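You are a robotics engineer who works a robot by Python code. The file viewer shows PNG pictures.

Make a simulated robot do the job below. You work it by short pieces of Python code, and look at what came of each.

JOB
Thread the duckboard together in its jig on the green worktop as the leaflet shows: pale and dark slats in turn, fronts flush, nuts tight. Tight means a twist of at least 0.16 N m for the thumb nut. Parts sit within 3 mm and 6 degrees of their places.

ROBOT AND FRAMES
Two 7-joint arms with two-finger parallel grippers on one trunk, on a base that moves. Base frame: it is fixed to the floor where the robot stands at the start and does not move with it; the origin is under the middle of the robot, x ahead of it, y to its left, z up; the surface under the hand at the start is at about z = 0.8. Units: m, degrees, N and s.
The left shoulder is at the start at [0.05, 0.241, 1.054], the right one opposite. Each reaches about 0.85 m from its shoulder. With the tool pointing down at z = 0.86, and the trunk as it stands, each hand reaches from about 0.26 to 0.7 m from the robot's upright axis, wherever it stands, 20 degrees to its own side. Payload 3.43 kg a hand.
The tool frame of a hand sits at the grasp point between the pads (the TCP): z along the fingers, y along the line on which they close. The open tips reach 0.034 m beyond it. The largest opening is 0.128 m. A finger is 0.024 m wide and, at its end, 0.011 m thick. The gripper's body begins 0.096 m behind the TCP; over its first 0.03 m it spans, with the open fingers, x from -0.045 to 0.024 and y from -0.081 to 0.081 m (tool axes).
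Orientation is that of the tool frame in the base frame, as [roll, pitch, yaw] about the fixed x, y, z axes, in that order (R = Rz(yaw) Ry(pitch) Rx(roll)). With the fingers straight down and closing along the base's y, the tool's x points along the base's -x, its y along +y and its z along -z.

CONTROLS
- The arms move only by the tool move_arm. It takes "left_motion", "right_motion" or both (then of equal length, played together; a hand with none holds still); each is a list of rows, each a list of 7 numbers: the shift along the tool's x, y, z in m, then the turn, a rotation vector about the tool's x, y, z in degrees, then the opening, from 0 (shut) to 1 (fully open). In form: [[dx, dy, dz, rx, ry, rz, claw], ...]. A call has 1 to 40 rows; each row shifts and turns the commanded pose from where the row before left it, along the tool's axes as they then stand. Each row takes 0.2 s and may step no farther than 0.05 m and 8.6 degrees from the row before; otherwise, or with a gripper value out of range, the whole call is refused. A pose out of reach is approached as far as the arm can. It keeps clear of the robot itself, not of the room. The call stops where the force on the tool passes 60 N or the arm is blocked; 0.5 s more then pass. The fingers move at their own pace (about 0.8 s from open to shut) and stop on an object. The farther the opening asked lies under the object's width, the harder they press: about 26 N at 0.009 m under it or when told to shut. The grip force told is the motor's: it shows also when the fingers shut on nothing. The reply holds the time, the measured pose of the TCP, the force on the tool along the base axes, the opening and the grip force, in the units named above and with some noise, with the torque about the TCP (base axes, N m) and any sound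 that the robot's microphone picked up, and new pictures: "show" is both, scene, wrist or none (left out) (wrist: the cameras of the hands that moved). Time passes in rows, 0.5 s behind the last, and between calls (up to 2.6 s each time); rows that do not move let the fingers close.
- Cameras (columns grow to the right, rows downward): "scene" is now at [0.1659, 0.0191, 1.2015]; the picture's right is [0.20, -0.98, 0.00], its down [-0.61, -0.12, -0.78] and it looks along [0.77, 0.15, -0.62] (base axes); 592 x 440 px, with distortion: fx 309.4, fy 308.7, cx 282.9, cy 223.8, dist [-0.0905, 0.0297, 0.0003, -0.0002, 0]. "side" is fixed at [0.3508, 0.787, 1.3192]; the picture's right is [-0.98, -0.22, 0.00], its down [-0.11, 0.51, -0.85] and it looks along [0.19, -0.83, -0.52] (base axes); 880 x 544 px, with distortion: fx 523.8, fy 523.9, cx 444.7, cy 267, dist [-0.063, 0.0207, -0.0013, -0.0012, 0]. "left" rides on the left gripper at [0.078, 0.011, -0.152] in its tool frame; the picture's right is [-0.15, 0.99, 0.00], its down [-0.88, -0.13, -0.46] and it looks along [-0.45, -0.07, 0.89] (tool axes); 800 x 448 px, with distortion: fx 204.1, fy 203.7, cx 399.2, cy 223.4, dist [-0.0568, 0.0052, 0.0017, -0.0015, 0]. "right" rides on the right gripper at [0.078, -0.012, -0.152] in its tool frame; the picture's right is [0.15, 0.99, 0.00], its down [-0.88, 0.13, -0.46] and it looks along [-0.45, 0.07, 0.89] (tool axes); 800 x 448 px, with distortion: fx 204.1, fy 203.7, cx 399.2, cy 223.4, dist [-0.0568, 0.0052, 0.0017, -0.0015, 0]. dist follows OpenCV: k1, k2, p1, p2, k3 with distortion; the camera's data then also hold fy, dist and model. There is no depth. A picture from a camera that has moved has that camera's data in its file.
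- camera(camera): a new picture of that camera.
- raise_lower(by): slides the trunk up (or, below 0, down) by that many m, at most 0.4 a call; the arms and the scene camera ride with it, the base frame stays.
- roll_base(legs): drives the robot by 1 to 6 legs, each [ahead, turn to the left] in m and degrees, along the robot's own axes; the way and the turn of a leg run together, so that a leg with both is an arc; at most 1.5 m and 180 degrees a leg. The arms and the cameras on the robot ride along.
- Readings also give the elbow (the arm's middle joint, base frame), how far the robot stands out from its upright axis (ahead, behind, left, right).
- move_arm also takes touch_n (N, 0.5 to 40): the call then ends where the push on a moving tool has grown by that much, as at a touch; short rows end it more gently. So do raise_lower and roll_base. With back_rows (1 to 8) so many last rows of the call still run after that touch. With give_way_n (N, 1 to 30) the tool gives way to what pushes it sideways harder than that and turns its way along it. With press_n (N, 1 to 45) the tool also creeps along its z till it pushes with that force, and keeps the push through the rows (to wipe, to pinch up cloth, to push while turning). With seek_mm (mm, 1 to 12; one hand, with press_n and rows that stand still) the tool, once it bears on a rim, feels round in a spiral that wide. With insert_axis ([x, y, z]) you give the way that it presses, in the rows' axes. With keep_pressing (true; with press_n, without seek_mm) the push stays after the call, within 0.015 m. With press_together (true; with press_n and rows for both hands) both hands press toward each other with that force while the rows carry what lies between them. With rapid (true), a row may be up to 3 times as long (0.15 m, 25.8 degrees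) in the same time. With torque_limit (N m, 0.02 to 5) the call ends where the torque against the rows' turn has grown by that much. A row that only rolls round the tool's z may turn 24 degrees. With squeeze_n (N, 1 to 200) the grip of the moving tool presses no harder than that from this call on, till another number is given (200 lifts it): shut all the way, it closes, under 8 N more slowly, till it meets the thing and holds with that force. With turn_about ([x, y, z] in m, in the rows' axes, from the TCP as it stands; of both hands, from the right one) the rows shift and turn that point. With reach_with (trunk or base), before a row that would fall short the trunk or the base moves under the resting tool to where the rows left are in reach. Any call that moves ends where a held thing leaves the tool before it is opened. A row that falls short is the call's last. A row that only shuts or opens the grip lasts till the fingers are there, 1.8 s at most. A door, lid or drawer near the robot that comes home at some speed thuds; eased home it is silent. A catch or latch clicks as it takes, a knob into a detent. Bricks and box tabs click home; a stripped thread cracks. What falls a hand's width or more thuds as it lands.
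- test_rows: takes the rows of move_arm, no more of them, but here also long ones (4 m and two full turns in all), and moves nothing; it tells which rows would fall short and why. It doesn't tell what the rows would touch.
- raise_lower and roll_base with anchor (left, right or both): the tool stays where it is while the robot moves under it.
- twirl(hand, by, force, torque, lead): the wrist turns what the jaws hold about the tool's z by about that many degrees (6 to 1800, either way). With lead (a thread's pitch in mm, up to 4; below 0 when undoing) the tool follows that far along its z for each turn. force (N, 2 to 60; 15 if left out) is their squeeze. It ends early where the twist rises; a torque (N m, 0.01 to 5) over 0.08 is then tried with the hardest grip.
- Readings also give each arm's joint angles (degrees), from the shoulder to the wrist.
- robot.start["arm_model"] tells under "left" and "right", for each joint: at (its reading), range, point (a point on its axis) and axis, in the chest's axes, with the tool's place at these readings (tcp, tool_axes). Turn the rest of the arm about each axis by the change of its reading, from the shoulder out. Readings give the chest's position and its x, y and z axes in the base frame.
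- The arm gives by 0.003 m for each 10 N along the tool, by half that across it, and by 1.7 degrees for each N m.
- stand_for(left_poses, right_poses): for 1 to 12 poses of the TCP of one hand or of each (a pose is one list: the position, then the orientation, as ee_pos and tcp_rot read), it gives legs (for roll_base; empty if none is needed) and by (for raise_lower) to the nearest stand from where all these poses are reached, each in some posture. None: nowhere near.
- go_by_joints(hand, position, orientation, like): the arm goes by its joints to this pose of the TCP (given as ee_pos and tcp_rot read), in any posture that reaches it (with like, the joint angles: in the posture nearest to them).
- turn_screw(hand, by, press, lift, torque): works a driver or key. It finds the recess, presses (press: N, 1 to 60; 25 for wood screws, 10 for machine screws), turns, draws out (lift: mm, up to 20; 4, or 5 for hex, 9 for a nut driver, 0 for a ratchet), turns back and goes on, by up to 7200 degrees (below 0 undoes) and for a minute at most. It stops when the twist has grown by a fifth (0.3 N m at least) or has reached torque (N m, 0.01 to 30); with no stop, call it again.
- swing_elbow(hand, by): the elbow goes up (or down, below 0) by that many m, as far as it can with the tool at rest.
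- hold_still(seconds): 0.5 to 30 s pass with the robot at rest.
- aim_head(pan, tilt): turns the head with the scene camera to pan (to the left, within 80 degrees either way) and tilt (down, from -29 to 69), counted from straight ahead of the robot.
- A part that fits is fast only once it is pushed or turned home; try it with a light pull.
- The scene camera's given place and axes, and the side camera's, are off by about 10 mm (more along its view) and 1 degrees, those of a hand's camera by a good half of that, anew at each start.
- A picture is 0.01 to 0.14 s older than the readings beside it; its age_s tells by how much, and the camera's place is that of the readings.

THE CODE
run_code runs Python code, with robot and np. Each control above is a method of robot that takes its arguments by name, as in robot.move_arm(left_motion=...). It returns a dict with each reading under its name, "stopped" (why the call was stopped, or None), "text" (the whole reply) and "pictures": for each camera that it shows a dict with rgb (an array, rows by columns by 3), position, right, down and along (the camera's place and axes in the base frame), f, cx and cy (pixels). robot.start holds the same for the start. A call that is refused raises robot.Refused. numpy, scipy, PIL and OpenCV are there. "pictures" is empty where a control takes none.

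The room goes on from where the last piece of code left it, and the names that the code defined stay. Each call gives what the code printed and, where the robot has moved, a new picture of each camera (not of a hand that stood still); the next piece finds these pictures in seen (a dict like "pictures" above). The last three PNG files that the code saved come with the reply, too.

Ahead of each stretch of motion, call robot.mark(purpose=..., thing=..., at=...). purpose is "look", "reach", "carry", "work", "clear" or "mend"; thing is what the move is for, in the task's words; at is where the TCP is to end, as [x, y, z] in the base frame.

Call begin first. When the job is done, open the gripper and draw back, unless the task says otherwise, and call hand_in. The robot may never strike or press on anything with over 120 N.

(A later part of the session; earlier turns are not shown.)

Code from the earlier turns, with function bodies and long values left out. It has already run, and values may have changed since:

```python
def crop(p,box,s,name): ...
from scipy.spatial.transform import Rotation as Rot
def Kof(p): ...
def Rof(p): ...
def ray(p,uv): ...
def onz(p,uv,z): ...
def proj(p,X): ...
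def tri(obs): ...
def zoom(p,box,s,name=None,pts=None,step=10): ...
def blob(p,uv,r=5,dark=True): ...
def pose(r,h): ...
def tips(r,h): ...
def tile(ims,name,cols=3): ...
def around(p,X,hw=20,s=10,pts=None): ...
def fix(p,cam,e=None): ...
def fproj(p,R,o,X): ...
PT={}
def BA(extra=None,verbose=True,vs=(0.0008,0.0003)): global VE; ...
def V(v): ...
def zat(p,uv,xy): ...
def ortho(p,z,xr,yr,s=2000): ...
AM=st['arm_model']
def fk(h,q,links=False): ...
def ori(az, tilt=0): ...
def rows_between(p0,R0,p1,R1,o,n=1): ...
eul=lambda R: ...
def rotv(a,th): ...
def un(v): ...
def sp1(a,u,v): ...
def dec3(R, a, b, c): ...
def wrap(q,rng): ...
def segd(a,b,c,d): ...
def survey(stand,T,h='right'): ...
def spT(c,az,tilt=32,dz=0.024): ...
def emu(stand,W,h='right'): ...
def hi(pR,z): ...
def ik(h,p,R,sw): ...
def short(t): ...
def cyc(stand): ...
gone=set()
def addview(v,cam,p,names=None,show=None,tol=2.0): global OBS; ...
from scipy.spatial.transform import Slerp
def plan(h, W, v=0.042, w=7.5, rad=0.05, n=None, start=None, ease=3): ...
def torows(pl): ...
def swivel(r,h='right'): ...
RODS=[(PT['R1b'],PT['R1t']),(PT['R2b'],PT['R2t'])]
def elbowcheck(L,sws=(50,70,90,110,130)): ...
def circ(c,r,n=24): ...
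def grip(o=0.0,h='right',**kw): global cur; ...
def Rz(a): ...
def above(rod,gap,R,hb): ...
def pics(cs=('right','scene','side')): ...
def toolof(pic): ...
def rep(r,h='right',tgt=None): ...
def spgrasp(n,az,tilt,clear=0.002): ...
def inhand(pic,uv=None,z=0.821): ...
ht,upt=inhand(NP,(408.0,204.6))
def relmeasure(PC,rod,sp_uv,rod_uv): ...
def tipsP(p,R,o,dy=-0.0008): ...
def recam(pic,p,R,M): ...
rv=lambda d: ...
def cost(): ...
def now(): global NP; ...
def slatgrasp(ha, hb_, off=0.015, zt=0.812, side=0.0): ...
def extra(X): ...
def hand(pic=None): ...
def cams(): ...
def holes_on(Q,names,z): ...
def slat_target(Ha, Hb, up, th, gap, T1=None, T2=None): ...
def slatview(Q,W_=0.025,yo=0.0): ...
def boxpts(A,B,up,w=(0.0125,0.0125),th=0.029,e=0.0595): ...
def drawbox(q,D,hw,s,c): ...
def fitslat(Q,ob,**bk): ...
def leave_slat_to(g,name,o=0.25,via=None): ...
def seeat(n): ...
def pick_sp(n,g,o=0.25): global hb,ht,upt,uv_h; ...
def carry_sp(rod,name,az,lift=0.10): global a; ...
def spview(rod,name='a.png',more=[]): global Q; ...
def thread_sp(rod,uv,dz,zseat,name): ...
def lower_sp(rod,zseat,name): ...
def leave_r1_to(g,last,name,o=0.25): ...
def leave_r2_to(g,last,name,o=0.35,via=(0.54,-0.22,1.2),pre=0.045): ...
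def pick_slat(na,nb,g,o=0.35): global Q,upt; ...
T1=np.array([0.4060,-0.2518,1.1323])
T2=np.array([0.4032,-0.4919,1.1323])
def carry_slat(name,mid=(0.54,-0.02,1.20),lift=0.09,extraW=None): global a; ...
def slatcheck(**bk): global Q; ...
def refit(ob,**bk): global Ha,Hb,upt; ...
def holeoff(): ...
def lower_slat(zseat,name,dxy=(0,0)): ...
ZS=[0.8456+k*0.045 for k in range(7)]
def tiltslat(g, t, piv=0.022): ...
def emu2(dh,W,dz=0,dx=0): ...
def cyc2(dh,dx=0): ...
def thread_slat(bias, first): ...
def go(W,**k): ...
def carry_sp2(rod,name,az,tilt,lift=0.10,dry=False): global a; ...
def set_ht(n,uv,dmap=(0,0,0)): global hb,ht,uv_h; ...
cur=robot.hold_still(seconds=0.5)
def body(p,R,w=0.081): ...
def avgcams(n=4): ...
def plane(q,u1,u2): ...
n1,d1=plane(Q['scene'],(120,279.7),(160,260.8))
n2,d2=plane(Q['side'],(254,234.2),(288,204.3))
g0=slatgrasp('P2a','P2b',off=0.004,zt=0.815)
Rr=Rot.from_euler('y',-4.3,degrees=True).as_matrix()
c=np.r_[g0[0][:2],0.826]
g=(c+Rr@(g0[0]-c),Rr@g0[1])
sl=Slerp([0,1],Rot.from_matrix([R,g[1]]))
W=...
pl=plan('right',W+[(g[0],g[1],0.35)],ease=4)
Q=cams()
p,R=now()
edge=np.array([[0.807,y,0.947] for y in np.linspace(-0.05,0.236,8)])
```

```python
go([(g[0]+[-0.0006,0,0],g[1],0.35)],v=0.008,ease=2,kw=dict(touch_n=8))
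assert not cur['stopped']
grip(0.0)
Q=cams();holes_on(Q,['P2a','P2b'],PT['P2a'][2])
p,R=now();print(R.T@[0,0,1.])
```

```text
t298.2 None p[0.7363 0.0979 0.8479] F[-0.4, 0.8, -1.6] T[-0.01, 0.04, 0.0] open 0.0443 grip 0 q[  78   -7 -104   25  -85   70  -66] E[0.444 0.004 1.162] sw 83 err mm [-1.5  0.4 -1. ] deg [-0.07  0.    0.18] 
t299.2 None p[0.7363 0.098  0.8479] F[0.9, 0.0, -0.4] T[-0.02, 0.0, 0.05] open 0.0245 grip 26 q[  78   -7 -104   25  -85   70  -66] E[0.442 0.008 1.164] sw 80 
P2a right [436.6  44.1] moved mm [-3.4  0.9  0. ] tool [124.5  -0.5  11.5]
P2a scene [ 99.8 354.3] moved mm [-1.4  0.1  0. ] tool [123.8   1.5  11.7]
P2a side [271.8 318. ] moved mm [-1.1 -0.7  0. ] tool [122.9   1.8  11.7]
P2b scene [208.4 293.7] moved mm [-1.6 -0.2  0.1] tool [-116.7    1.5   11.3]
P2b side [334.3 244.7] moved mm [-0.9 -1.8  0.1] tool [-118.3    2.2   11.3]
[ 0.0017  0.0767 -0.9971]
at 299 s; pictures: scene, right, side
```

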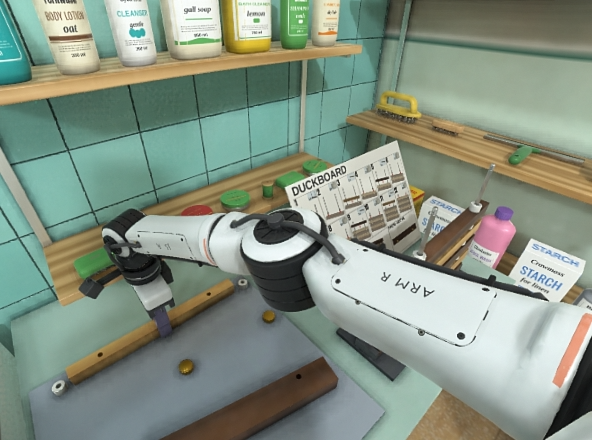

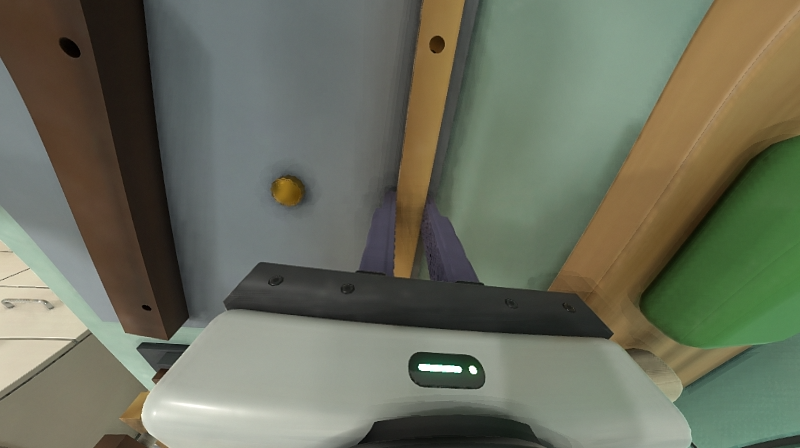

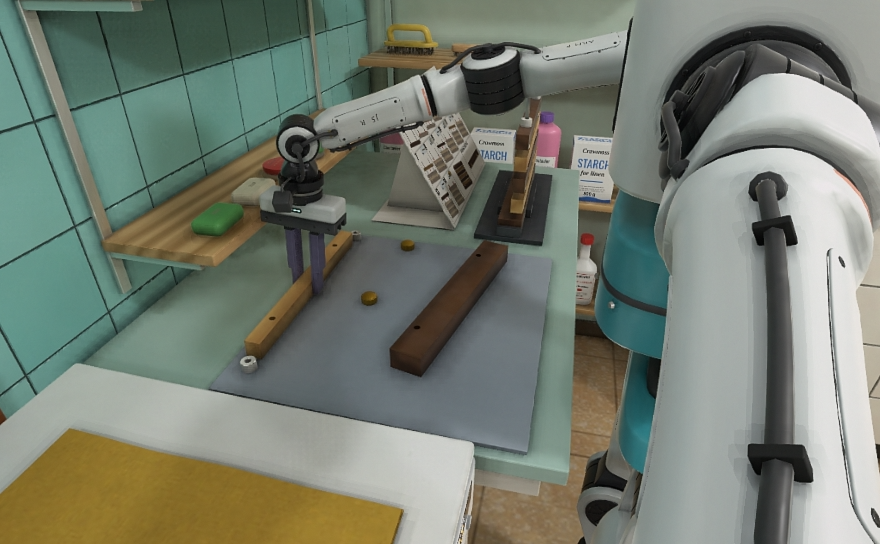

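```python
TH=0.030;upt=un(np.array([0.0017,0,-1.]));Ha=np.array([0.1241,-0.0004,0.0110]);Hb=Ha+[-0.2401,0.0004,-0.0004];gone.add('P2')
p,R=now();a=slat_target(Ha,Hb,upt,TH,0.012,T1,T2)
carry_slat('third pale slat',extraW=[(p+[-0.006,0,0.06],R,0,0.03),((0.54,-0.02,1.20),a[1],0,0.1)])
slatcheck()
```

```text
t304.4 None p[ 0.4052 -0.3767  1.1848] F[1.5, 0.2, -1.4] T[0.01, -0.01, -0.02] open 0.0245 grip 26 q[ 146   77 -122   78  -84  115 -101] E[ 0.142 -0.304  1.293] sw 102 err mm [ 0.5 -0.8 -0.3] deg [-0.1  -0.1   0.16] 
hand uv [436.7124  43.8619] pred [436.7374  44.5234]
a-T1 [ 0.2 -0.9 11.5] b-T2 [ 0.9 -0.8 11.9]
scene hole a off px [0.6848 0.4108]
at 304 s; pictures: scene, right, side, a.png
```

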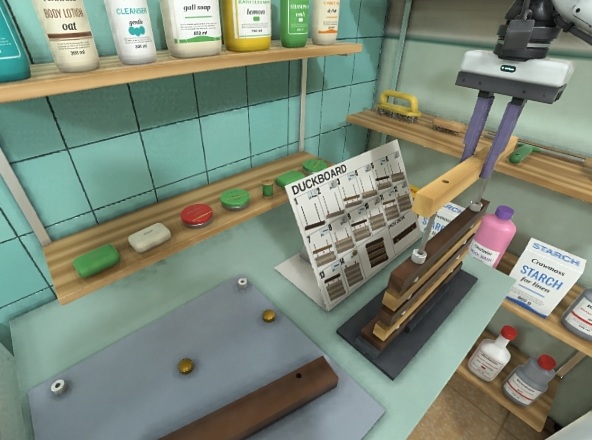

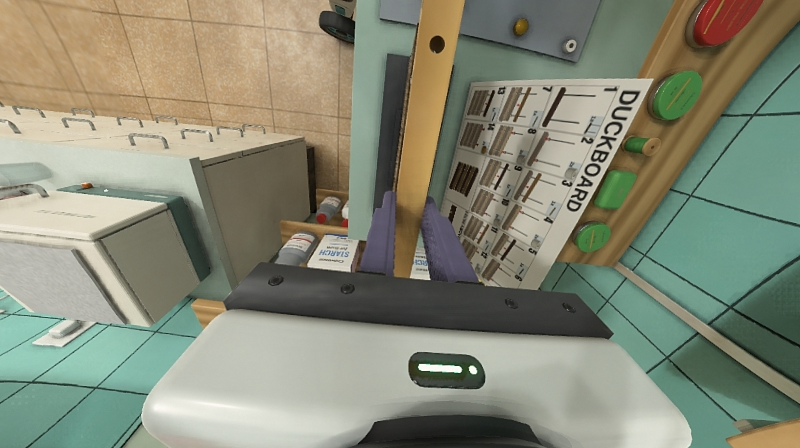

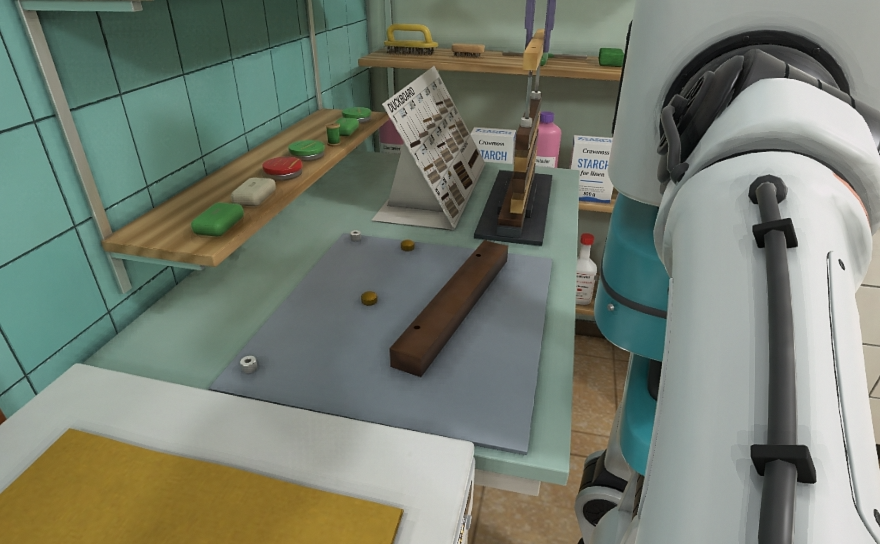

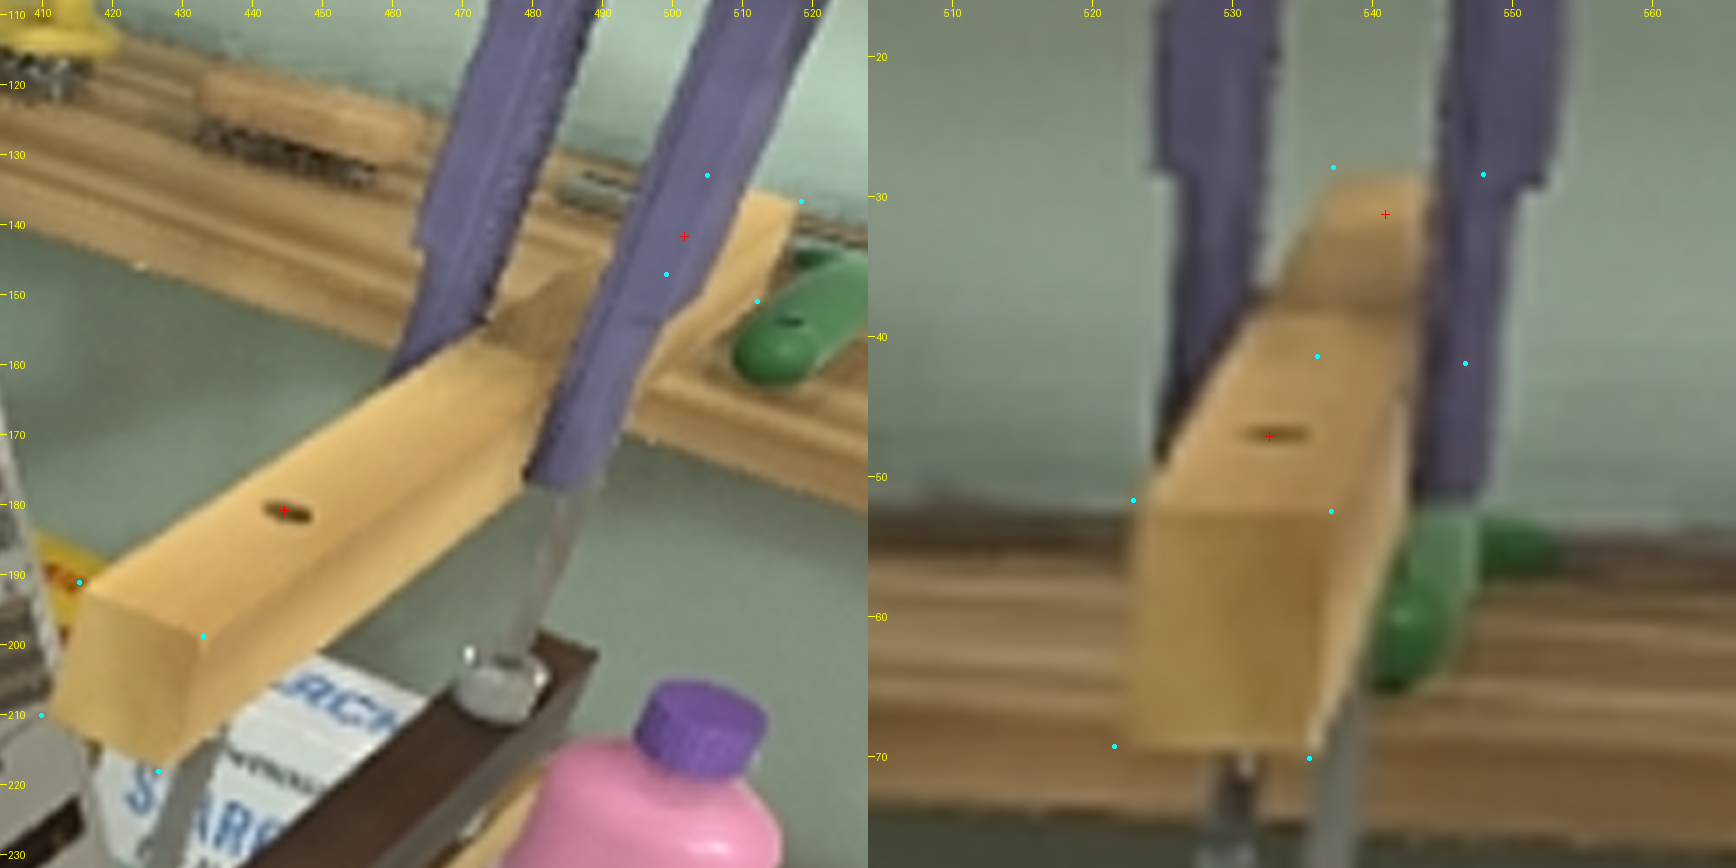

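```python
ok=thread_slat((-0.8,0.1),(0.3,0.5));print(ok)
if ok: lower_slat(ZS[4]+0.015-0.001,'third pale slat',dxy=(0.0006,0))
```

```text
t305.5 None p[ 0.4033 -0.3765  1.1785] F[-1.0, -0.3, -1.8] T[-0.01, -0.01, 0.01] open 0.0245 grip 26 q[ 145   78 -122   79  -84  114 -101] E[ 0.141 -0.3    1.292] sw 101 err mm [-2.2 -0.3 -0.3] deg [0. 0. 0.] 
a-T1 [-1.7 -0.7  5.2] b-T2 [-1.  -0.6  5.6] uv [436.6222  43.9565]
t308.5 None p[ 0.4057 -0.3764  1.1414] F[-1.4, -0.9, -1.6] T[-0.03, 0.03, -0.02] open 0.0245 grip 26 q[ 142   81 -122   83  -85  110 -100] E[ 0.132 -0.302  1.27 ] sw 101 err mm [ 0.8 -0.3  0.1] deg [ 0.1  -0.    0.11] 
a-T1 [  0.7  -0.5 -31.7] b-T2 [  1.4  -0.5 -31.7] uv [436.7288  42.5848]
True
t310.2 None p[ 0.4054 -0.3757  1.0818] F[0.4, -0.2, -1.0] T[-0.01, -0.01, 0.02] open 0.0245 grip 26 q[ 136   86 -124   87  -88  103  -98] E[ 0.119 -0.307  1.246] sw 98 err mm [0.1 0.2 0.4] deg [-0.1  -0.2  -0.44] 
bottom at [ 0.4077 -0.2517  1.0408] [ 0.4031 -0.4917  1.0412]
at 310 s; pictures: scene, right, side
```

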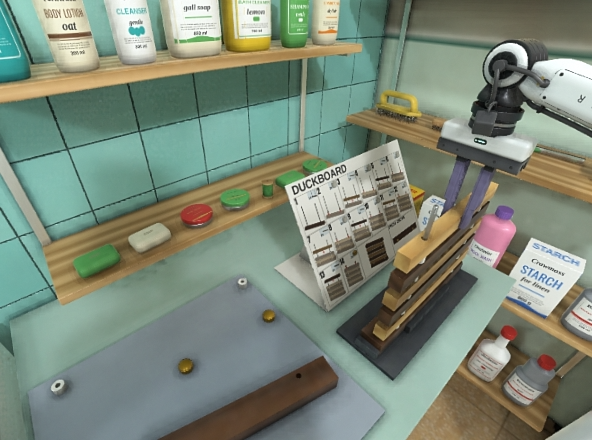

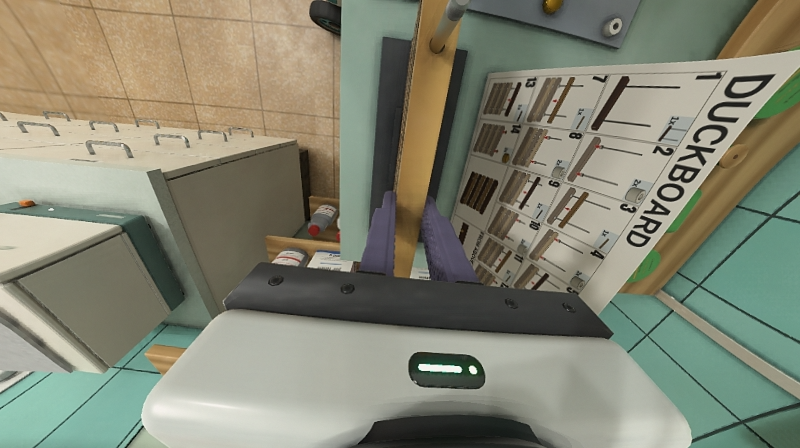

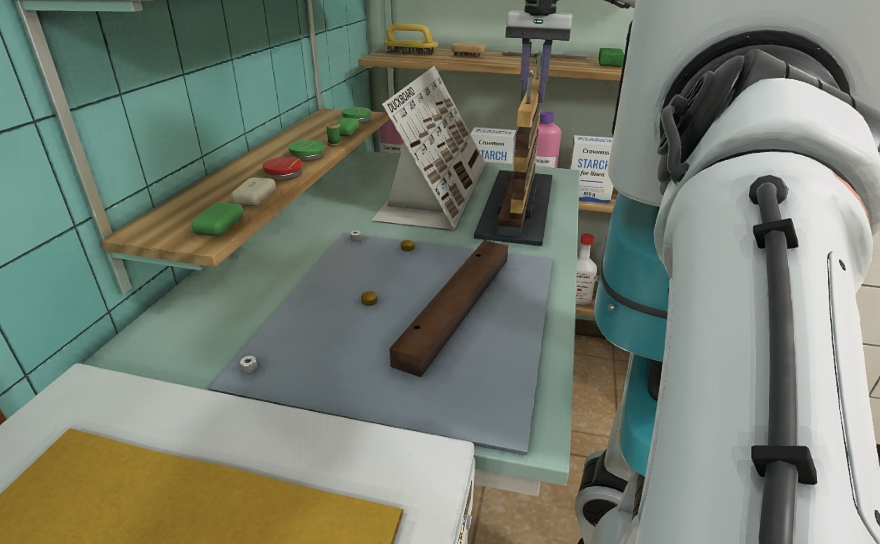

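```python
lastname='third pale slat'
g=spgrasp('A2',15,32)
leave_slat_to(g,'eleventh spacer')
seeat('A2')
```

```text
t311.0 None p[ 0.4055 -0.3757  1.0818] F[-0.4, -1.3, -0.2] T[-0.03, -0.01, -0.03] open 0.0407 grip 0 q[ 136   86 -124   87  -87  103  -99] E[ 0.12  -0.306  1.249] sw 98 
t317.1 None p[0.7242 0.3034 0.874 ] F[0.0, 0.3, -0.1] T[0.02, 0.02, -0.01] open 0.0328 grip 0 q[  86  -15 -119   56 -108   45 -118] E[0.448 0.047 1.198] sw 67 err mm [-2.2  3.7  0. ] deg [-0.08  0.29 -0.1 ] 
A2 seen off by mm [-0.1  0.4  0. ]
at 317 s; pictures: scene, right, side
```

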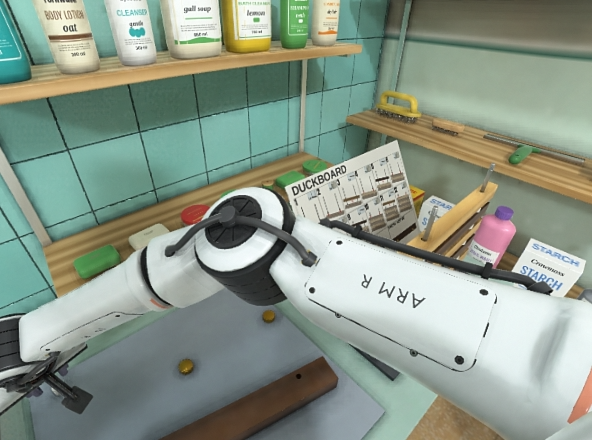

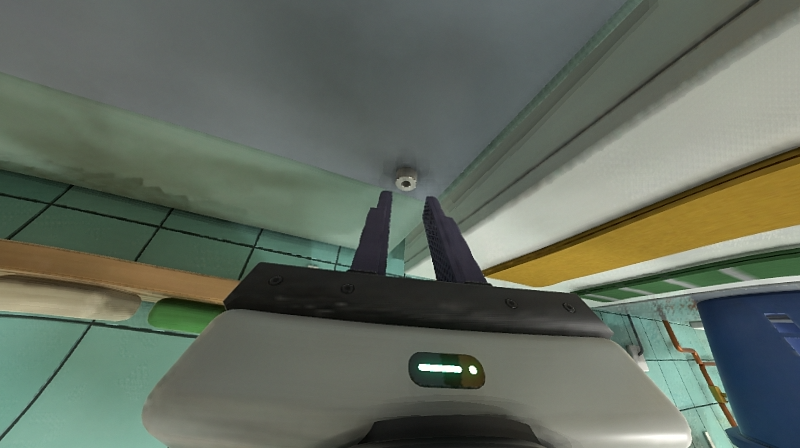

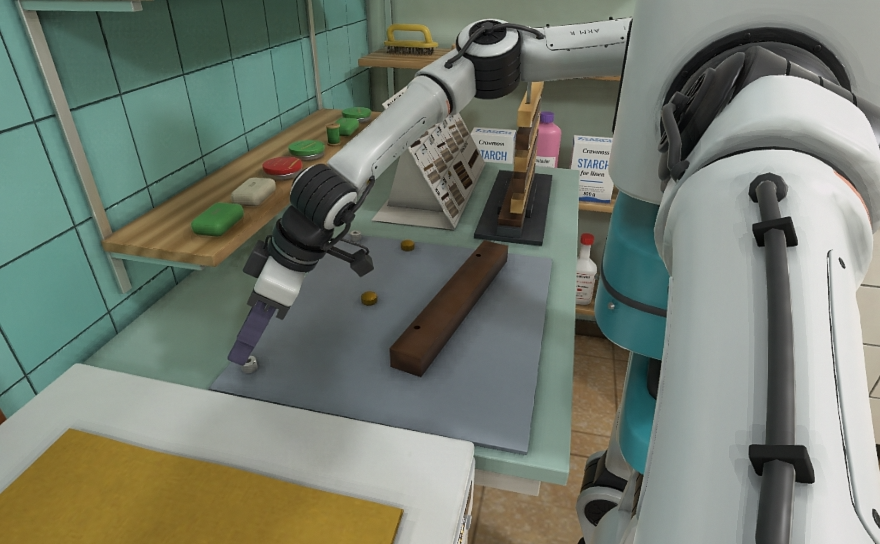

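```python
im=pick_sp('A2',g);hb=ht-0.015*upt
carry_sp('R1t','eleventh spacer',-78)
spview('R1t',more=[im])
```

```text
A2 seen off by mm [-0.1  0.4  0. ]
t318.9 None p[0.7259 0.2983 0.8431] F[-0.3, 0.2, 1.0] T[-0.04, 0.03, 0.01] open 0.0328 grip 0 q[  80  -15 -117   52 -114   44 -119] E[0.44  0.045 1.17 ] sw 72 err mm [-0.5 -1.6 -0.9] deg [ 0.27 -0.03 -0.04] 
t319.7 None p[0.7258 0.2981 0.8431] F[-0.5, -0.8, 0.5] T[-0.01, -0.01, 0.01] open 0.0206 grip 26 q[  80  -15 -117   52 -114   44 -120] E[0.446 0.045 1.169] sw 72 
uv [407.3938 206.9154] by map [ 0.3188  0.     25.7195] by ray [ 1.4266 -0.6569 25.0172]
use [ 1.1167 -0.5816 25.7573]
t325.2 None p[ 0.4027 -0.2396  1.1841] F[0.4, 0.2, -0.1] T[0.01, 0.0, 0.02] open 0.0201 grip 26 q[ 152   74 -125  127  -92  115  -71] E[ 0.146 -0.297  1.318] sw 89 err mm [-1.8  0.3  2.4] deg [ 0.  -0.  -0.1] 
pred bottom - rod [-1.9  0.2 14.4] pred rod uv [410.3293 184.3404] spacer uv [407.66   206.0526]
at 325 s; pictures: scene, right, side, a.png
```

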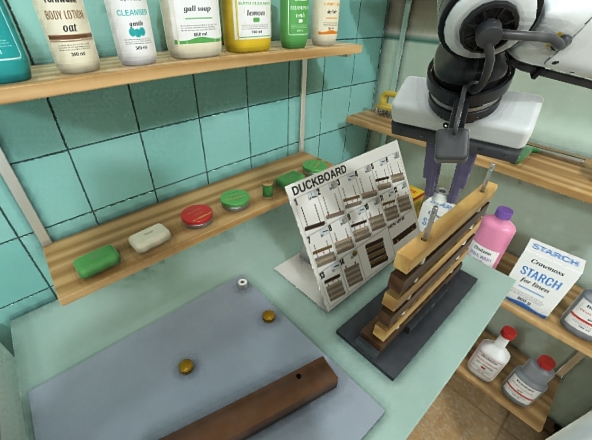

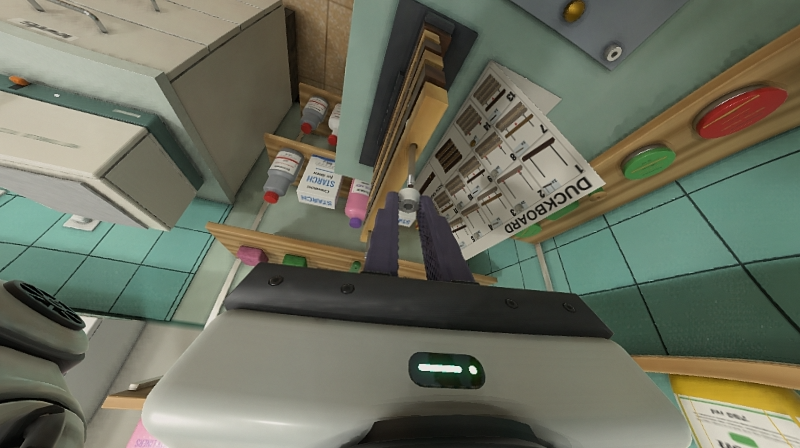

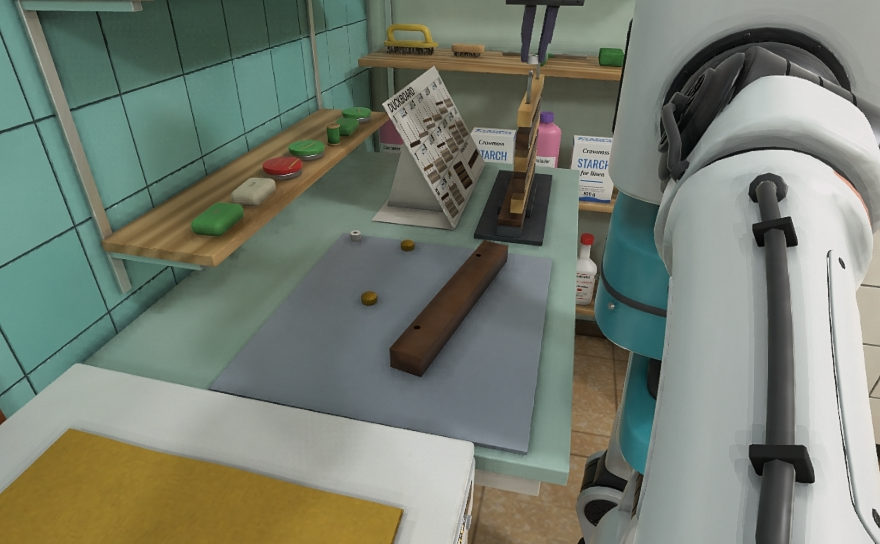

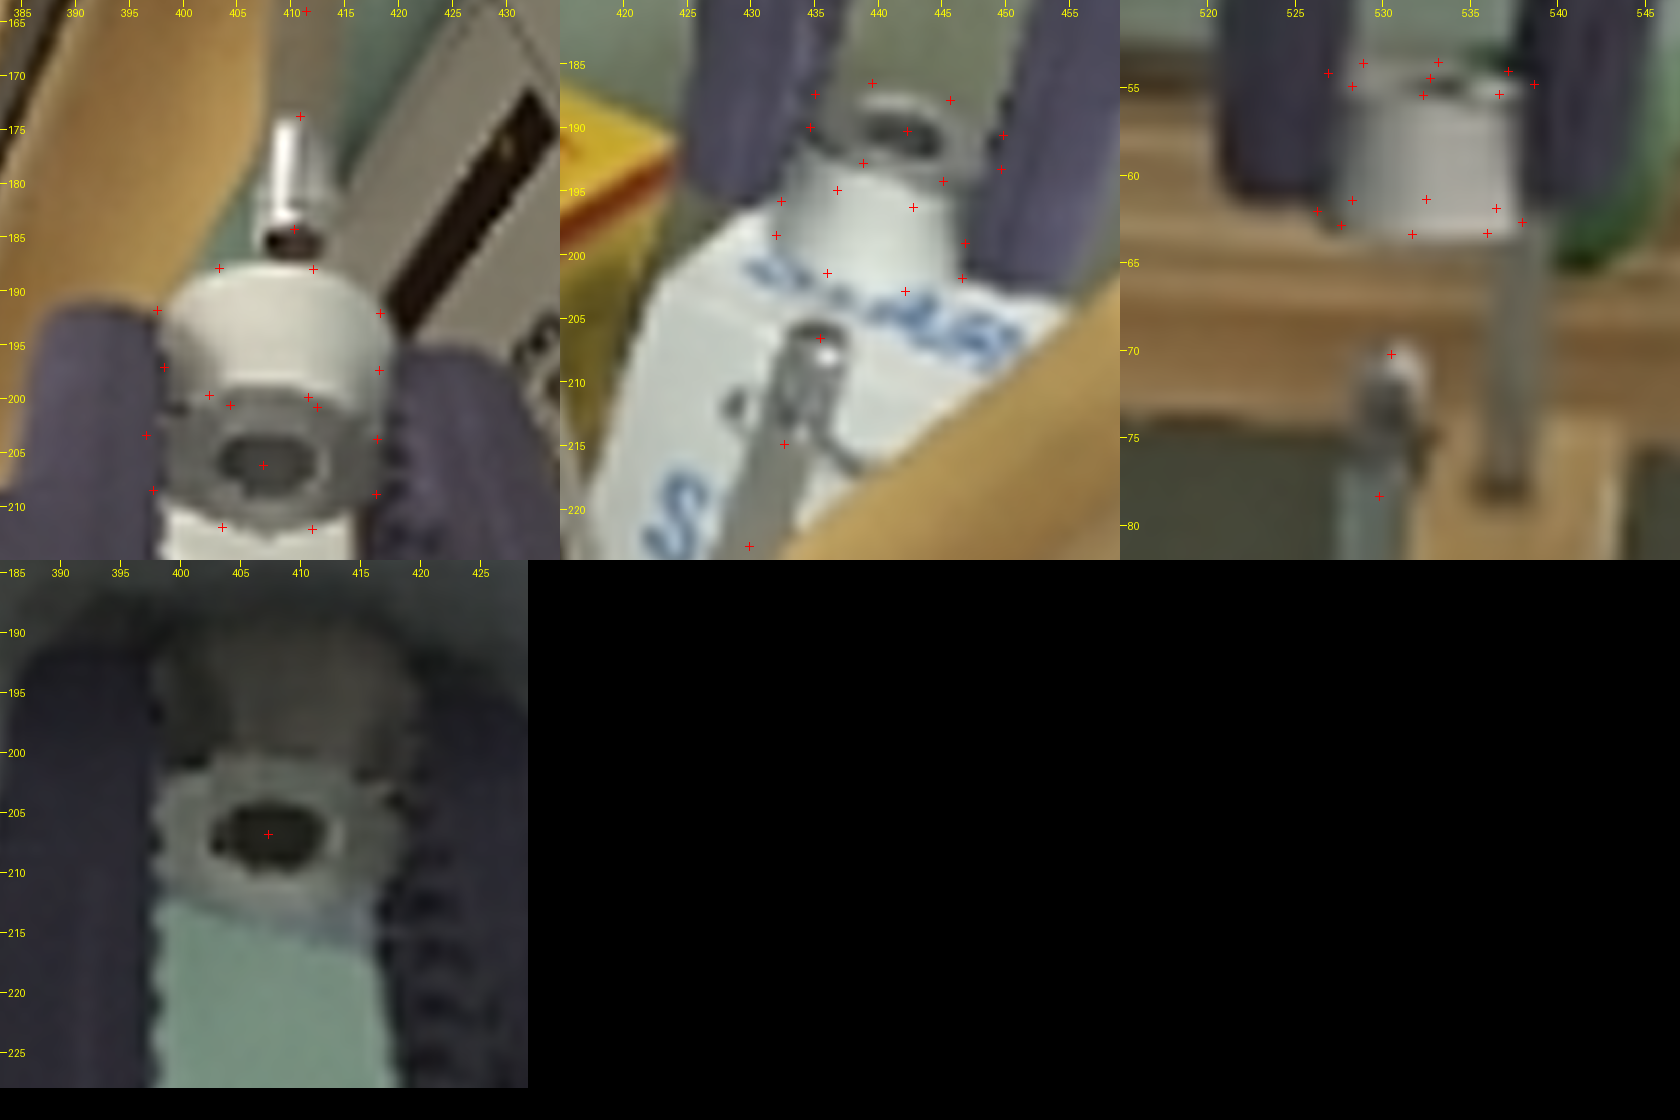

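```python
def upd_ht(uv):
    global ht,hb
    p,R=now();q=Q['right'];o=R.T@(q['position']-p);d=un(R.T@ray(q,np.array(uv,float)));n=o+d*((ht-o)@d);print('shift world mm',(R@(n-ht)*1e3).round(1));hb=hb+n-ht;ht=n
upd_ht((407.66,206.05))
ok=thread_sp('R1t',(410.3,185.6),0.0009,ZS[5],'eleventh spacer');print(ok)
```

```text
shift world mm [ 0.   0.5 -0.7]
correction [ 2.2 -1.7  0. ] gap 0.012824355182700975
t327.4 None p[ 0.4043 -0.2395  1.151 ] F[0.2, -0.1, 0.3] T[0.01, 0.02, 0.01] open 0.0201 grip 26 q[ 148   76 -126  130  -97  112  -68] E[ 0.146 -0.299  1.301] sw 89 err mm [-0.6  1.8 -0.3] deg [0. 0. 0.] 
t328.6 None p[ 0.4043 -0.2412  1.1113] F[0.3, 0.7, 0.0] T[0.02, 0.01, -0.01] open 0.0201 grip 26 q[ 144   78 -129  133 -102  108  -66] E[ 0.144 -0.302  1.285] sw 88 err mm [ 0.1 -0.8 -0.9] deg [-0.1  -0.02 -0.1 ] 
spacer at [ 0.4064 -0.2533  1.0732]
True
at 329 s; pictures: scene, right, side
```

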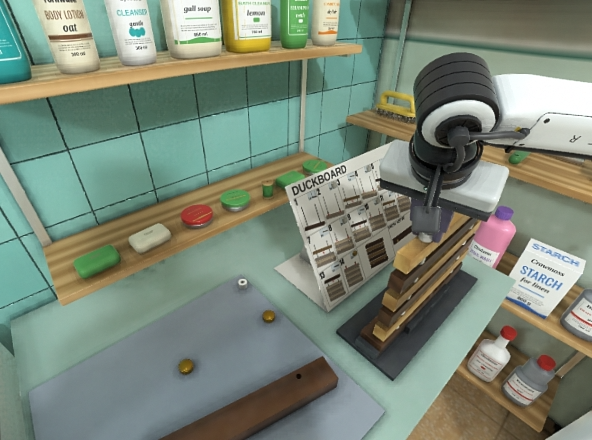

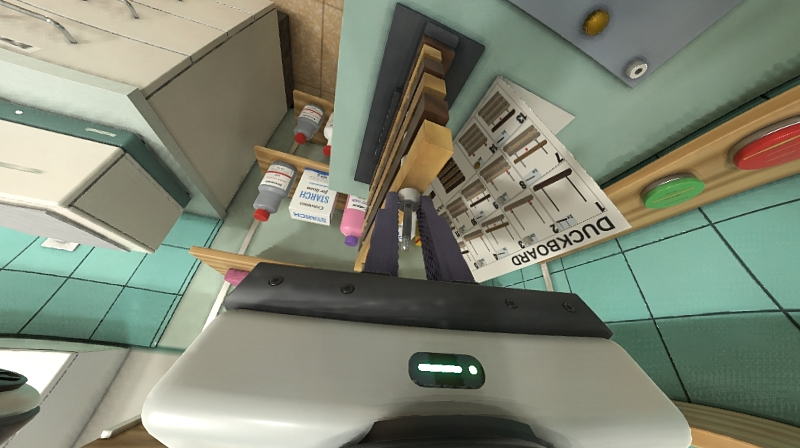

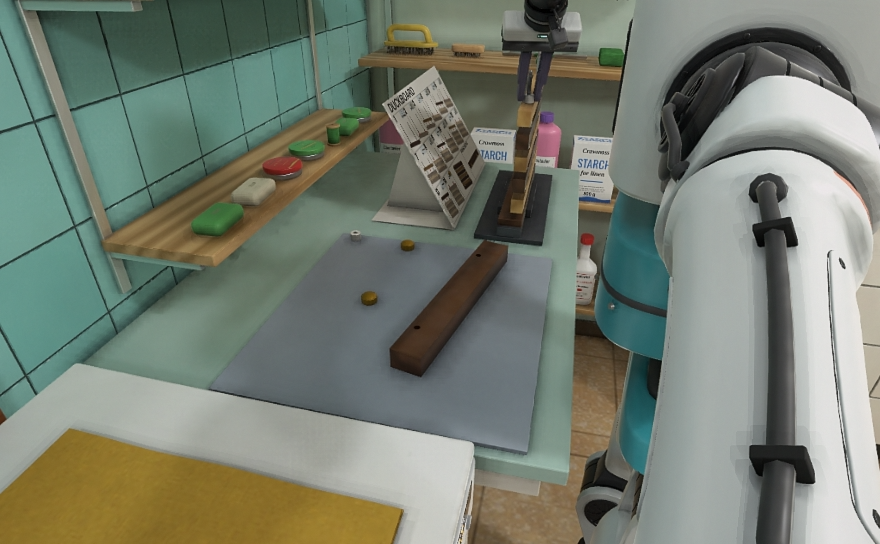

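```python
g=spgrasp('A6',-25,32)
def elb(p,R,sws=(60,70,80,90,100)):
    Rc=np.array(cur['chest axes']).T;o=np.array(cur['chest position']);S=o+Rc@AM['right']['point'][1]
    for sw in sws:
        b=ik('right',Rc.T@(p-o),Rc.T@R,sw)
        if b is None: print(sw,None);continue
        E=o+Rc@b[2];W=o+Rc@b[3];top=(np.array([0.412,-0.193,1.105]),np.array([0.409,-0.55,1.105]))
        print(sw,np.round(b[1]).astype(int),E.round(3),W.round(3),'rod',round(min(min(segd(S,E,*r),segd(E,W,*r)) for r in RODS),3),'top rail axis',round(min(segd(S,E,*top),segd(E,W,*top)),3))
elb(*g)
print()
for az in(-30,-60,-90):
    print('N2',az);elb(np.r_[PT['N2'][:2],0.842],ori(az))
```

```text
60 [  90   28 -126   77 -122   46  -92] [ 0.394 -0.177  1.216] [ 0.604 -0.047  1.044] rod 0.11 top rail axis 0.09
70 [  84   31 -115   77 -126   51  -97] [ 0.382 -0.189  1.19 ] [ 0.604 -0.047  1.044] rod 0.088 top rail axis 0.067
80 [  77   33 -104   77 -131   56 -102] [ 0.371 -0.195  1.163] [ 0.604 -0.047  1.044] rod 0.072 top rail axis 0.044
90 [  69   34  -92   77 -136   60 -107] [ 0.359 -0.197  1.135] [ 0.604 -0.047  1.044] rod 0.071 top rail axis 0.028
100 [  62   34  -80   77 -141   65 -112] [ 0.348 -0.193  1.107] [ 0.604 -0.047  1.044] rod 0.08 top rail axis 0.033

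N2 -30
60 [  93   33 -126   76  -78   58 -121] [ 0.379 -0.197  1.235] [ 0.613 -0.09   1.078] rod 0.106 top rail axis 0.095
70 [  87   36 -115   76  -86   64 -120] [ 0.369 -0.207  1.209] [ 0.613 -0.09   1.078] rod 0.084 top rail axis 0.074
80 [  80   38 -102   76  -94   70 -120] [ 0.359 -0.213  1.181] [ 0.613 -0.09   1.078] rod 0.067 top rail axis 0.052
90 [  72   38  -90   76 -101   76 -121] [ 0.349 -0.214  1.152] [ 0.613 -0.09   1.078] rod 0.059 top rail axis 0.03
100 [  65   37  -77   76 -109   82 -123] [ 0.341 -0.21   1.124] [ 0.613 -0.09   1.078] rod 0.065 top rail axis 0.015
N2 -60
60 [  93   33 -126   76  -78   58  -91] [ 0.379 -0.197  1.235] [ 0.613 -0.09   1.078] rod 0.106 top rail axis 0.095
70 [  87   36 -115   76  -86   64  -90] [ 0.369 -0.207  1.209] [ 0.613 -0.09   1.078] rod 0.084 top rail axis 0.074
80 [  80   38 -102   76  -94   70  -90] [ 0.359 -0.213  1.181] [ 0.613 -0.09   1.078] rod 0.067 top rail axis 0.052
90 [  72   38  -90   76 -101   76  -91] [ 0.349 -0.214  1.152] [ 0.613 -0.09   1.078] rod 0.059 top rail axis 0.03
100 [  65   37  -77   76 -109   82  -93] [ 0.341 -0.21   1.124] [ 0.613 -0.09   1.078] rod 0.065 top rail axis 0.015
N2 -90
60 [  93   32 -126   76  -78   58  -61] [ 0.379 -0.196  1.235] [ 0.613 -0.09   1.078] rod 0.106 top rail axis 0.095
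70 [  87   36 -115   76  -86   64  -60] [ 0.369 -0.207  1.209] [ 0.613 -0.09   1.078] rod 0.084 top rail axis 0.074
80 [  80   38 -102   76  -94   70  -60] [ 0.359 -0.213  1.181] [ 0.613 -0.09   1.078] rod 0.067 top rail axis 0.052
90 [  72   38  -90   76 -101   76  -61] [ 0.349 -0.214  1.152] [ 0.613 -0.09   1.078] rod 0.059 top rail axis 0.03
100 [  65   37  -77   76 -109   82  -63] [ 0.341 -0.21   1.124] [ 0.613 -0.09   1.078] rod 0.065 top rail axis 0.015
at 329 s; pictures: none, as the robot has not moved
```

```python
print(np.array(AM['right']['range']))
for az in(-55,-70,-80):
    g=spgrasp('A6',az,32);print(az,g[0],body(*g,0.0645)[:,0].max());elb(*g,sws=(70,80,90,100))
    p,R=now();sl=Slerp([0,1],Rot.from_matrix([R,g[1]]))
    W=[(p-R[:,2]*0.06+[0.005,0.045,0],R,0.25,0.04),(g[0]+[-0.04,0.01,0.13],sl(0.92).as_matrix(),0.25,0.07),(g[0]+[0,0,0.03],g[1],0.25),(g[0],g[1],0.25)]
    pl=plan('right',W,ease=4);print(len(pl[1]),robot.test_rows(right_motion=torows(pl))['text'][:200],elbowcheck(pl[1],(70,80,90,100)))
```

```text
[[ -66.  170.]
 [ -23.  147.]
 [-147.  147.]
 [   2.  144.]
 [-164.  164.]
 [-115.  115.]
 [-172.  172.]]
-55 [ 0.7212 -0.0952  0.844 ] 0.766786252850417
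70 [  82   18 -115   63 -119   67  -75] [ 0.418 -0.128  1.181] [0.649 0.007 1.044] rod 0.133 top rail axis 0.1
80 [  77   20 -104   63 -127   71  -78] [ 0.41  -0.135  1.158] [0.649 0.007 1.044] rod 0.12 top rail axis 0.079
90 [  72   21  -94   63 -134   75  -82] [ 0.402 -0.137  1.135] [0.649 0.007 1.044] rod 0.115 top rail axis 0.064
100 [  66   20  -83   63 -142   79  -86] [ 0.393 -0.135  1.112] [0.649 0.007 1.044] rod 0.118 top rail axis 0.061
17 every row is in reach {70: np.float64(0.133), 80: np.float64(0.113), 90: np.float64(0.095), 100: np.float64(0.077)}
-70 [ 0.7241 -0.0938  0.844 ] 0.7803617818219644
70 [  80   10 -114   49 -113   73  -69] [ 0.432 -0.088  1.17 ] [0.681 0.024 1.044] rod 0.17 top rail axis 0.126
80 [  76   11 -104   49 -122   76  -71] [ 0.427 -0.093  1.153] [0.681 0.024 1.044] rod 0.161 top rail axis 0.112
90 [  72   12  -94   49 -130   80  -74] [ 0.42  -0.095  1.135] [0.681 0.024 1.044] rod 0.158 top rail axis 0.103
100 [  68   12  -84   49 -139   83  -77] [ 0.414 -0.093  1.118] [0.681 0.024 1.044] rod 0.159 top rail axis 0.101
17 every row is in reach {70: np.float64(0.16), 80: np.float64(0.135), 90: np.float64(0.108), 100: np.float64(0.083)}
-80 [ 0.7262 -0.0932  0.844 ] 0.7874895540361325
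70 [  78    3 -114   35 -109   76  -68] [ 0.439 -0.051  1.159] [0.704 0.03  1.044] rod 0.205 top rail axis 0.154
80 [  75    4 -104   35 -118   79  -70] [ 0.435 -0.055  1.147] [0.704 0.03  1.044] rod 0.2 top rail axis 0.147
90 [  73    5  -94   35 -127   81  -71] [ 0.431 -0.056  1.135] [0.704 0.03  1.044] rod 0.197 top rail axis 0.142
100 [  70    5  -84   35 -137   83  -73] [ 0.427 -0.055  1.124] [0.704 0.03  1.044] rod 0.198 top rail axis 0.14
17 every row is in reach {70: np.float64(0.172), 80: np.float64(0.142), 90: np.float64(0.112), 100: np.float64(0.088)}
at 329 s; pictures: scene, side
```

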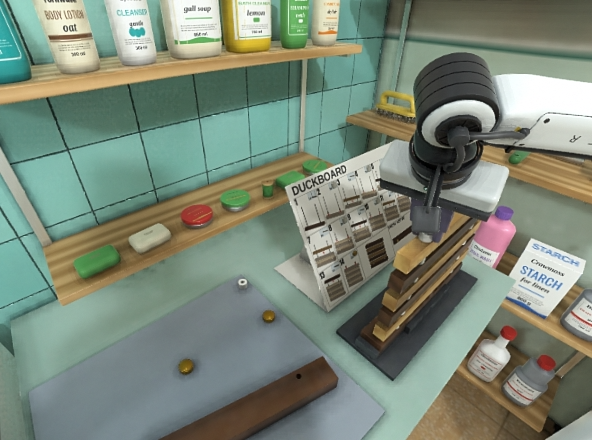

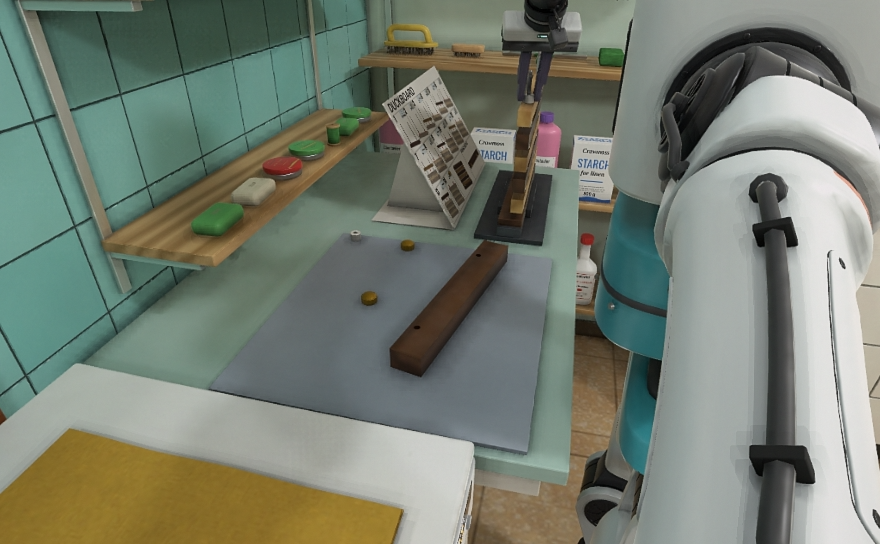

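```python
g=spgrasp('A6',-72,32)
p,R=now();sl=Slerp([0,1],Rot.from_matrix([R,g[1]]))
W=[(p-R[:,2]*0.06+[0.005,0.045,0],R,0.25,0.04),((0.62,-0.09,1.10),sl(0.7).as_matrix(),0.25,0.1),(g[0]+[-0.01,0.003,0.09],g[1],0.25,0.04),(g[0]+[0,0,0.03],g[1],0.25)]
pl=plan('right',W,ease=4);print(elbowcheck(pl[1],(70,80,90,100)))
robot.mark(purpose='clear',thing='eleventh spacer',at=list(W[0][0]))
grip(0.25)
robot.mark(purpose='reach',thing='twelfth spacer',at=list(g[0]))
go(W,ease=4,hold=2)
seeat('A6')
```

```text
{70: np.float64(0.167), 80: np.float64(0.145), 90: np.float64(0.124), 100: np.float64(0.106)}
t329.4 None p[ 0.4042 -0.2411  1.1114] F[0.2, 0.1, -0.4] T[-0.01, 0.01, 0.01] open 0.0322 grip 0 q[ 144   78 -129  133 -102  108  -66] E[ 0.144 -0.302  1.285] sw 88 
t333.6 None p[ 0.7244 -0.0945  0.8733] F[0.0, -0.2, 0.4] T[0.02, 0.04, -0.03] open 0.0322 grip 0 q[  88    8 -124   50 -102   72  -67] E[ 0.439 -0.085  1.204] sw 60 err mm [-0.1 -0.9 -0.7] deg [-0.19 -0.06 -0.2 ] 
A6 seen off by mm [-1.5  0.4  0. ]
at 334 s; pictures: scene, right, side
```

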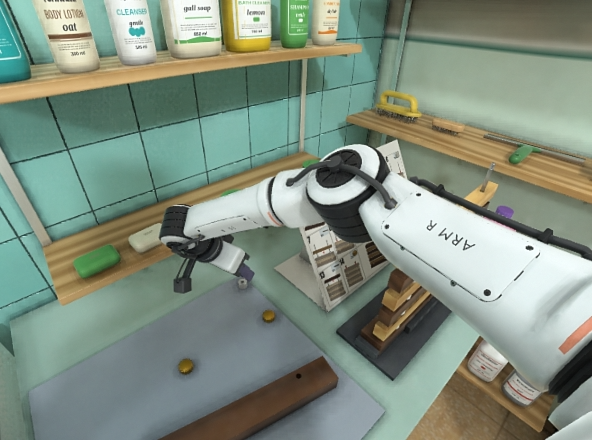

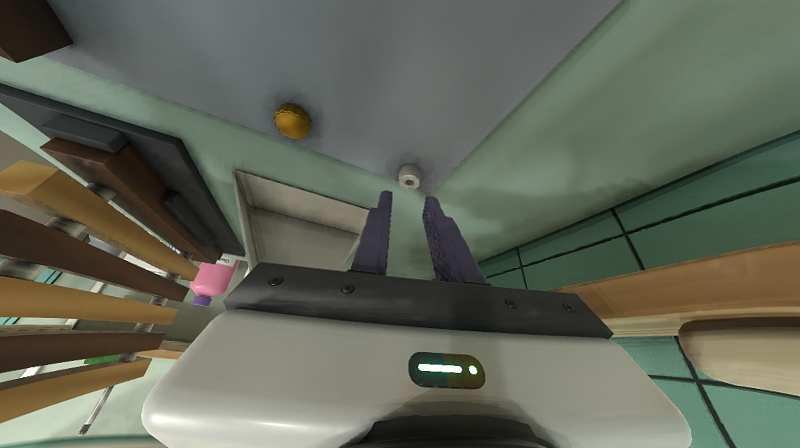

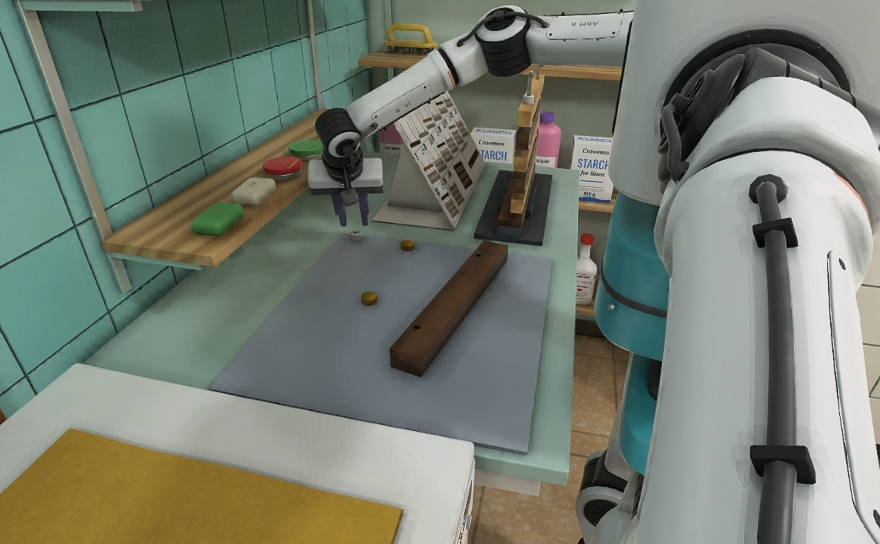

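```python
NV=[cams()]
im=pick_sp('A6',g);hb=ht-0.015*upt
NV.append(cams())
tile([around(v['right'],PT['N2'],hw=30,s=10,pts=np.r_[circ(np.r_[PT['N2'][:2],0.8068],0.0125,8),circ(np.r_[PT['N2'][:2],0.8188],0.0125,8)]) for v in NV],'b.png',2)
p,R=now();Rp=ori(-80,32);a=above('R2t',0.012,Rp,hb);sl=Slerp([0,1],Rot.from_matrix([R,Rp]));z=a[0][2]
W=[(p+[-0.01,0.003,0.10],R,0,0.06),((0.58,-0.10,z+0.01),sl(0.5).as_matrix(),0,0.12),((0.45,-0.38,z+0.03),sl(0.93).as_matrix(),0,0.08),(a[0]+[0,0,0.014],Rp,0,0.014),(a[0],Rp,0)]
robot.mark(purpose='carry',thing='twelfth spacer',at=list(a[0]))
go(W,ease=5,hold=2)
spview('R2t',more=[im])
```

```text
A6 seen off by mm [-1.5  0.4  0. ]
t335.3 None p[ 0.7255 -0.0944  0.8444] F[-0.1, 0.1, 0.7] T[0.02, 0.03, 0.02] open 0.0322 grip 0 q[  84    6 -125   46 -102   69  -68] E[ 0.441 -0.07   1.184] sw 58 err mm [ 1.7 -1.   0.4] deg [-0.19 -0.06 -0.2 ] 
t336.3 None p[ 0.7266 -0.0925  0.8451] F[0.9, -1.7, 0.3] T[0.0, 0.01, 0.02] open 0.0201 grip 26 q[  84    6 -125   46 -102   69  -68] E[ 0.441 -0.072  1.183] sw 59 
uv [407.846 205.721] by map [ 2.1715  0.     26.8501] by ray [ 1.8869 -0.2116 27.0178]
use [ 1.9643 -0.231  26.8298]
t341.4 None p[ 0.3994 -0.4803  1.1815] F[-0.2, 0.4, -0.2] T[0.04, -0.02, 0.03] open 0.0201 grip 26 q[ 147   87 -122   91 -118  103 -118] E[ 0.112 -0.303  1.251] sw 107 err mm [-2.4 -0.1 -1.5] deg [-0.03  0.17 -0.01] 
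pred bottom - rod [-2.6 -0.1 10.5] pred rod uv [411.47   186.1245] spacer uv [407.6538 205.9309]
at 341 s; pictures: scene, right, side, b.png, a.png
```

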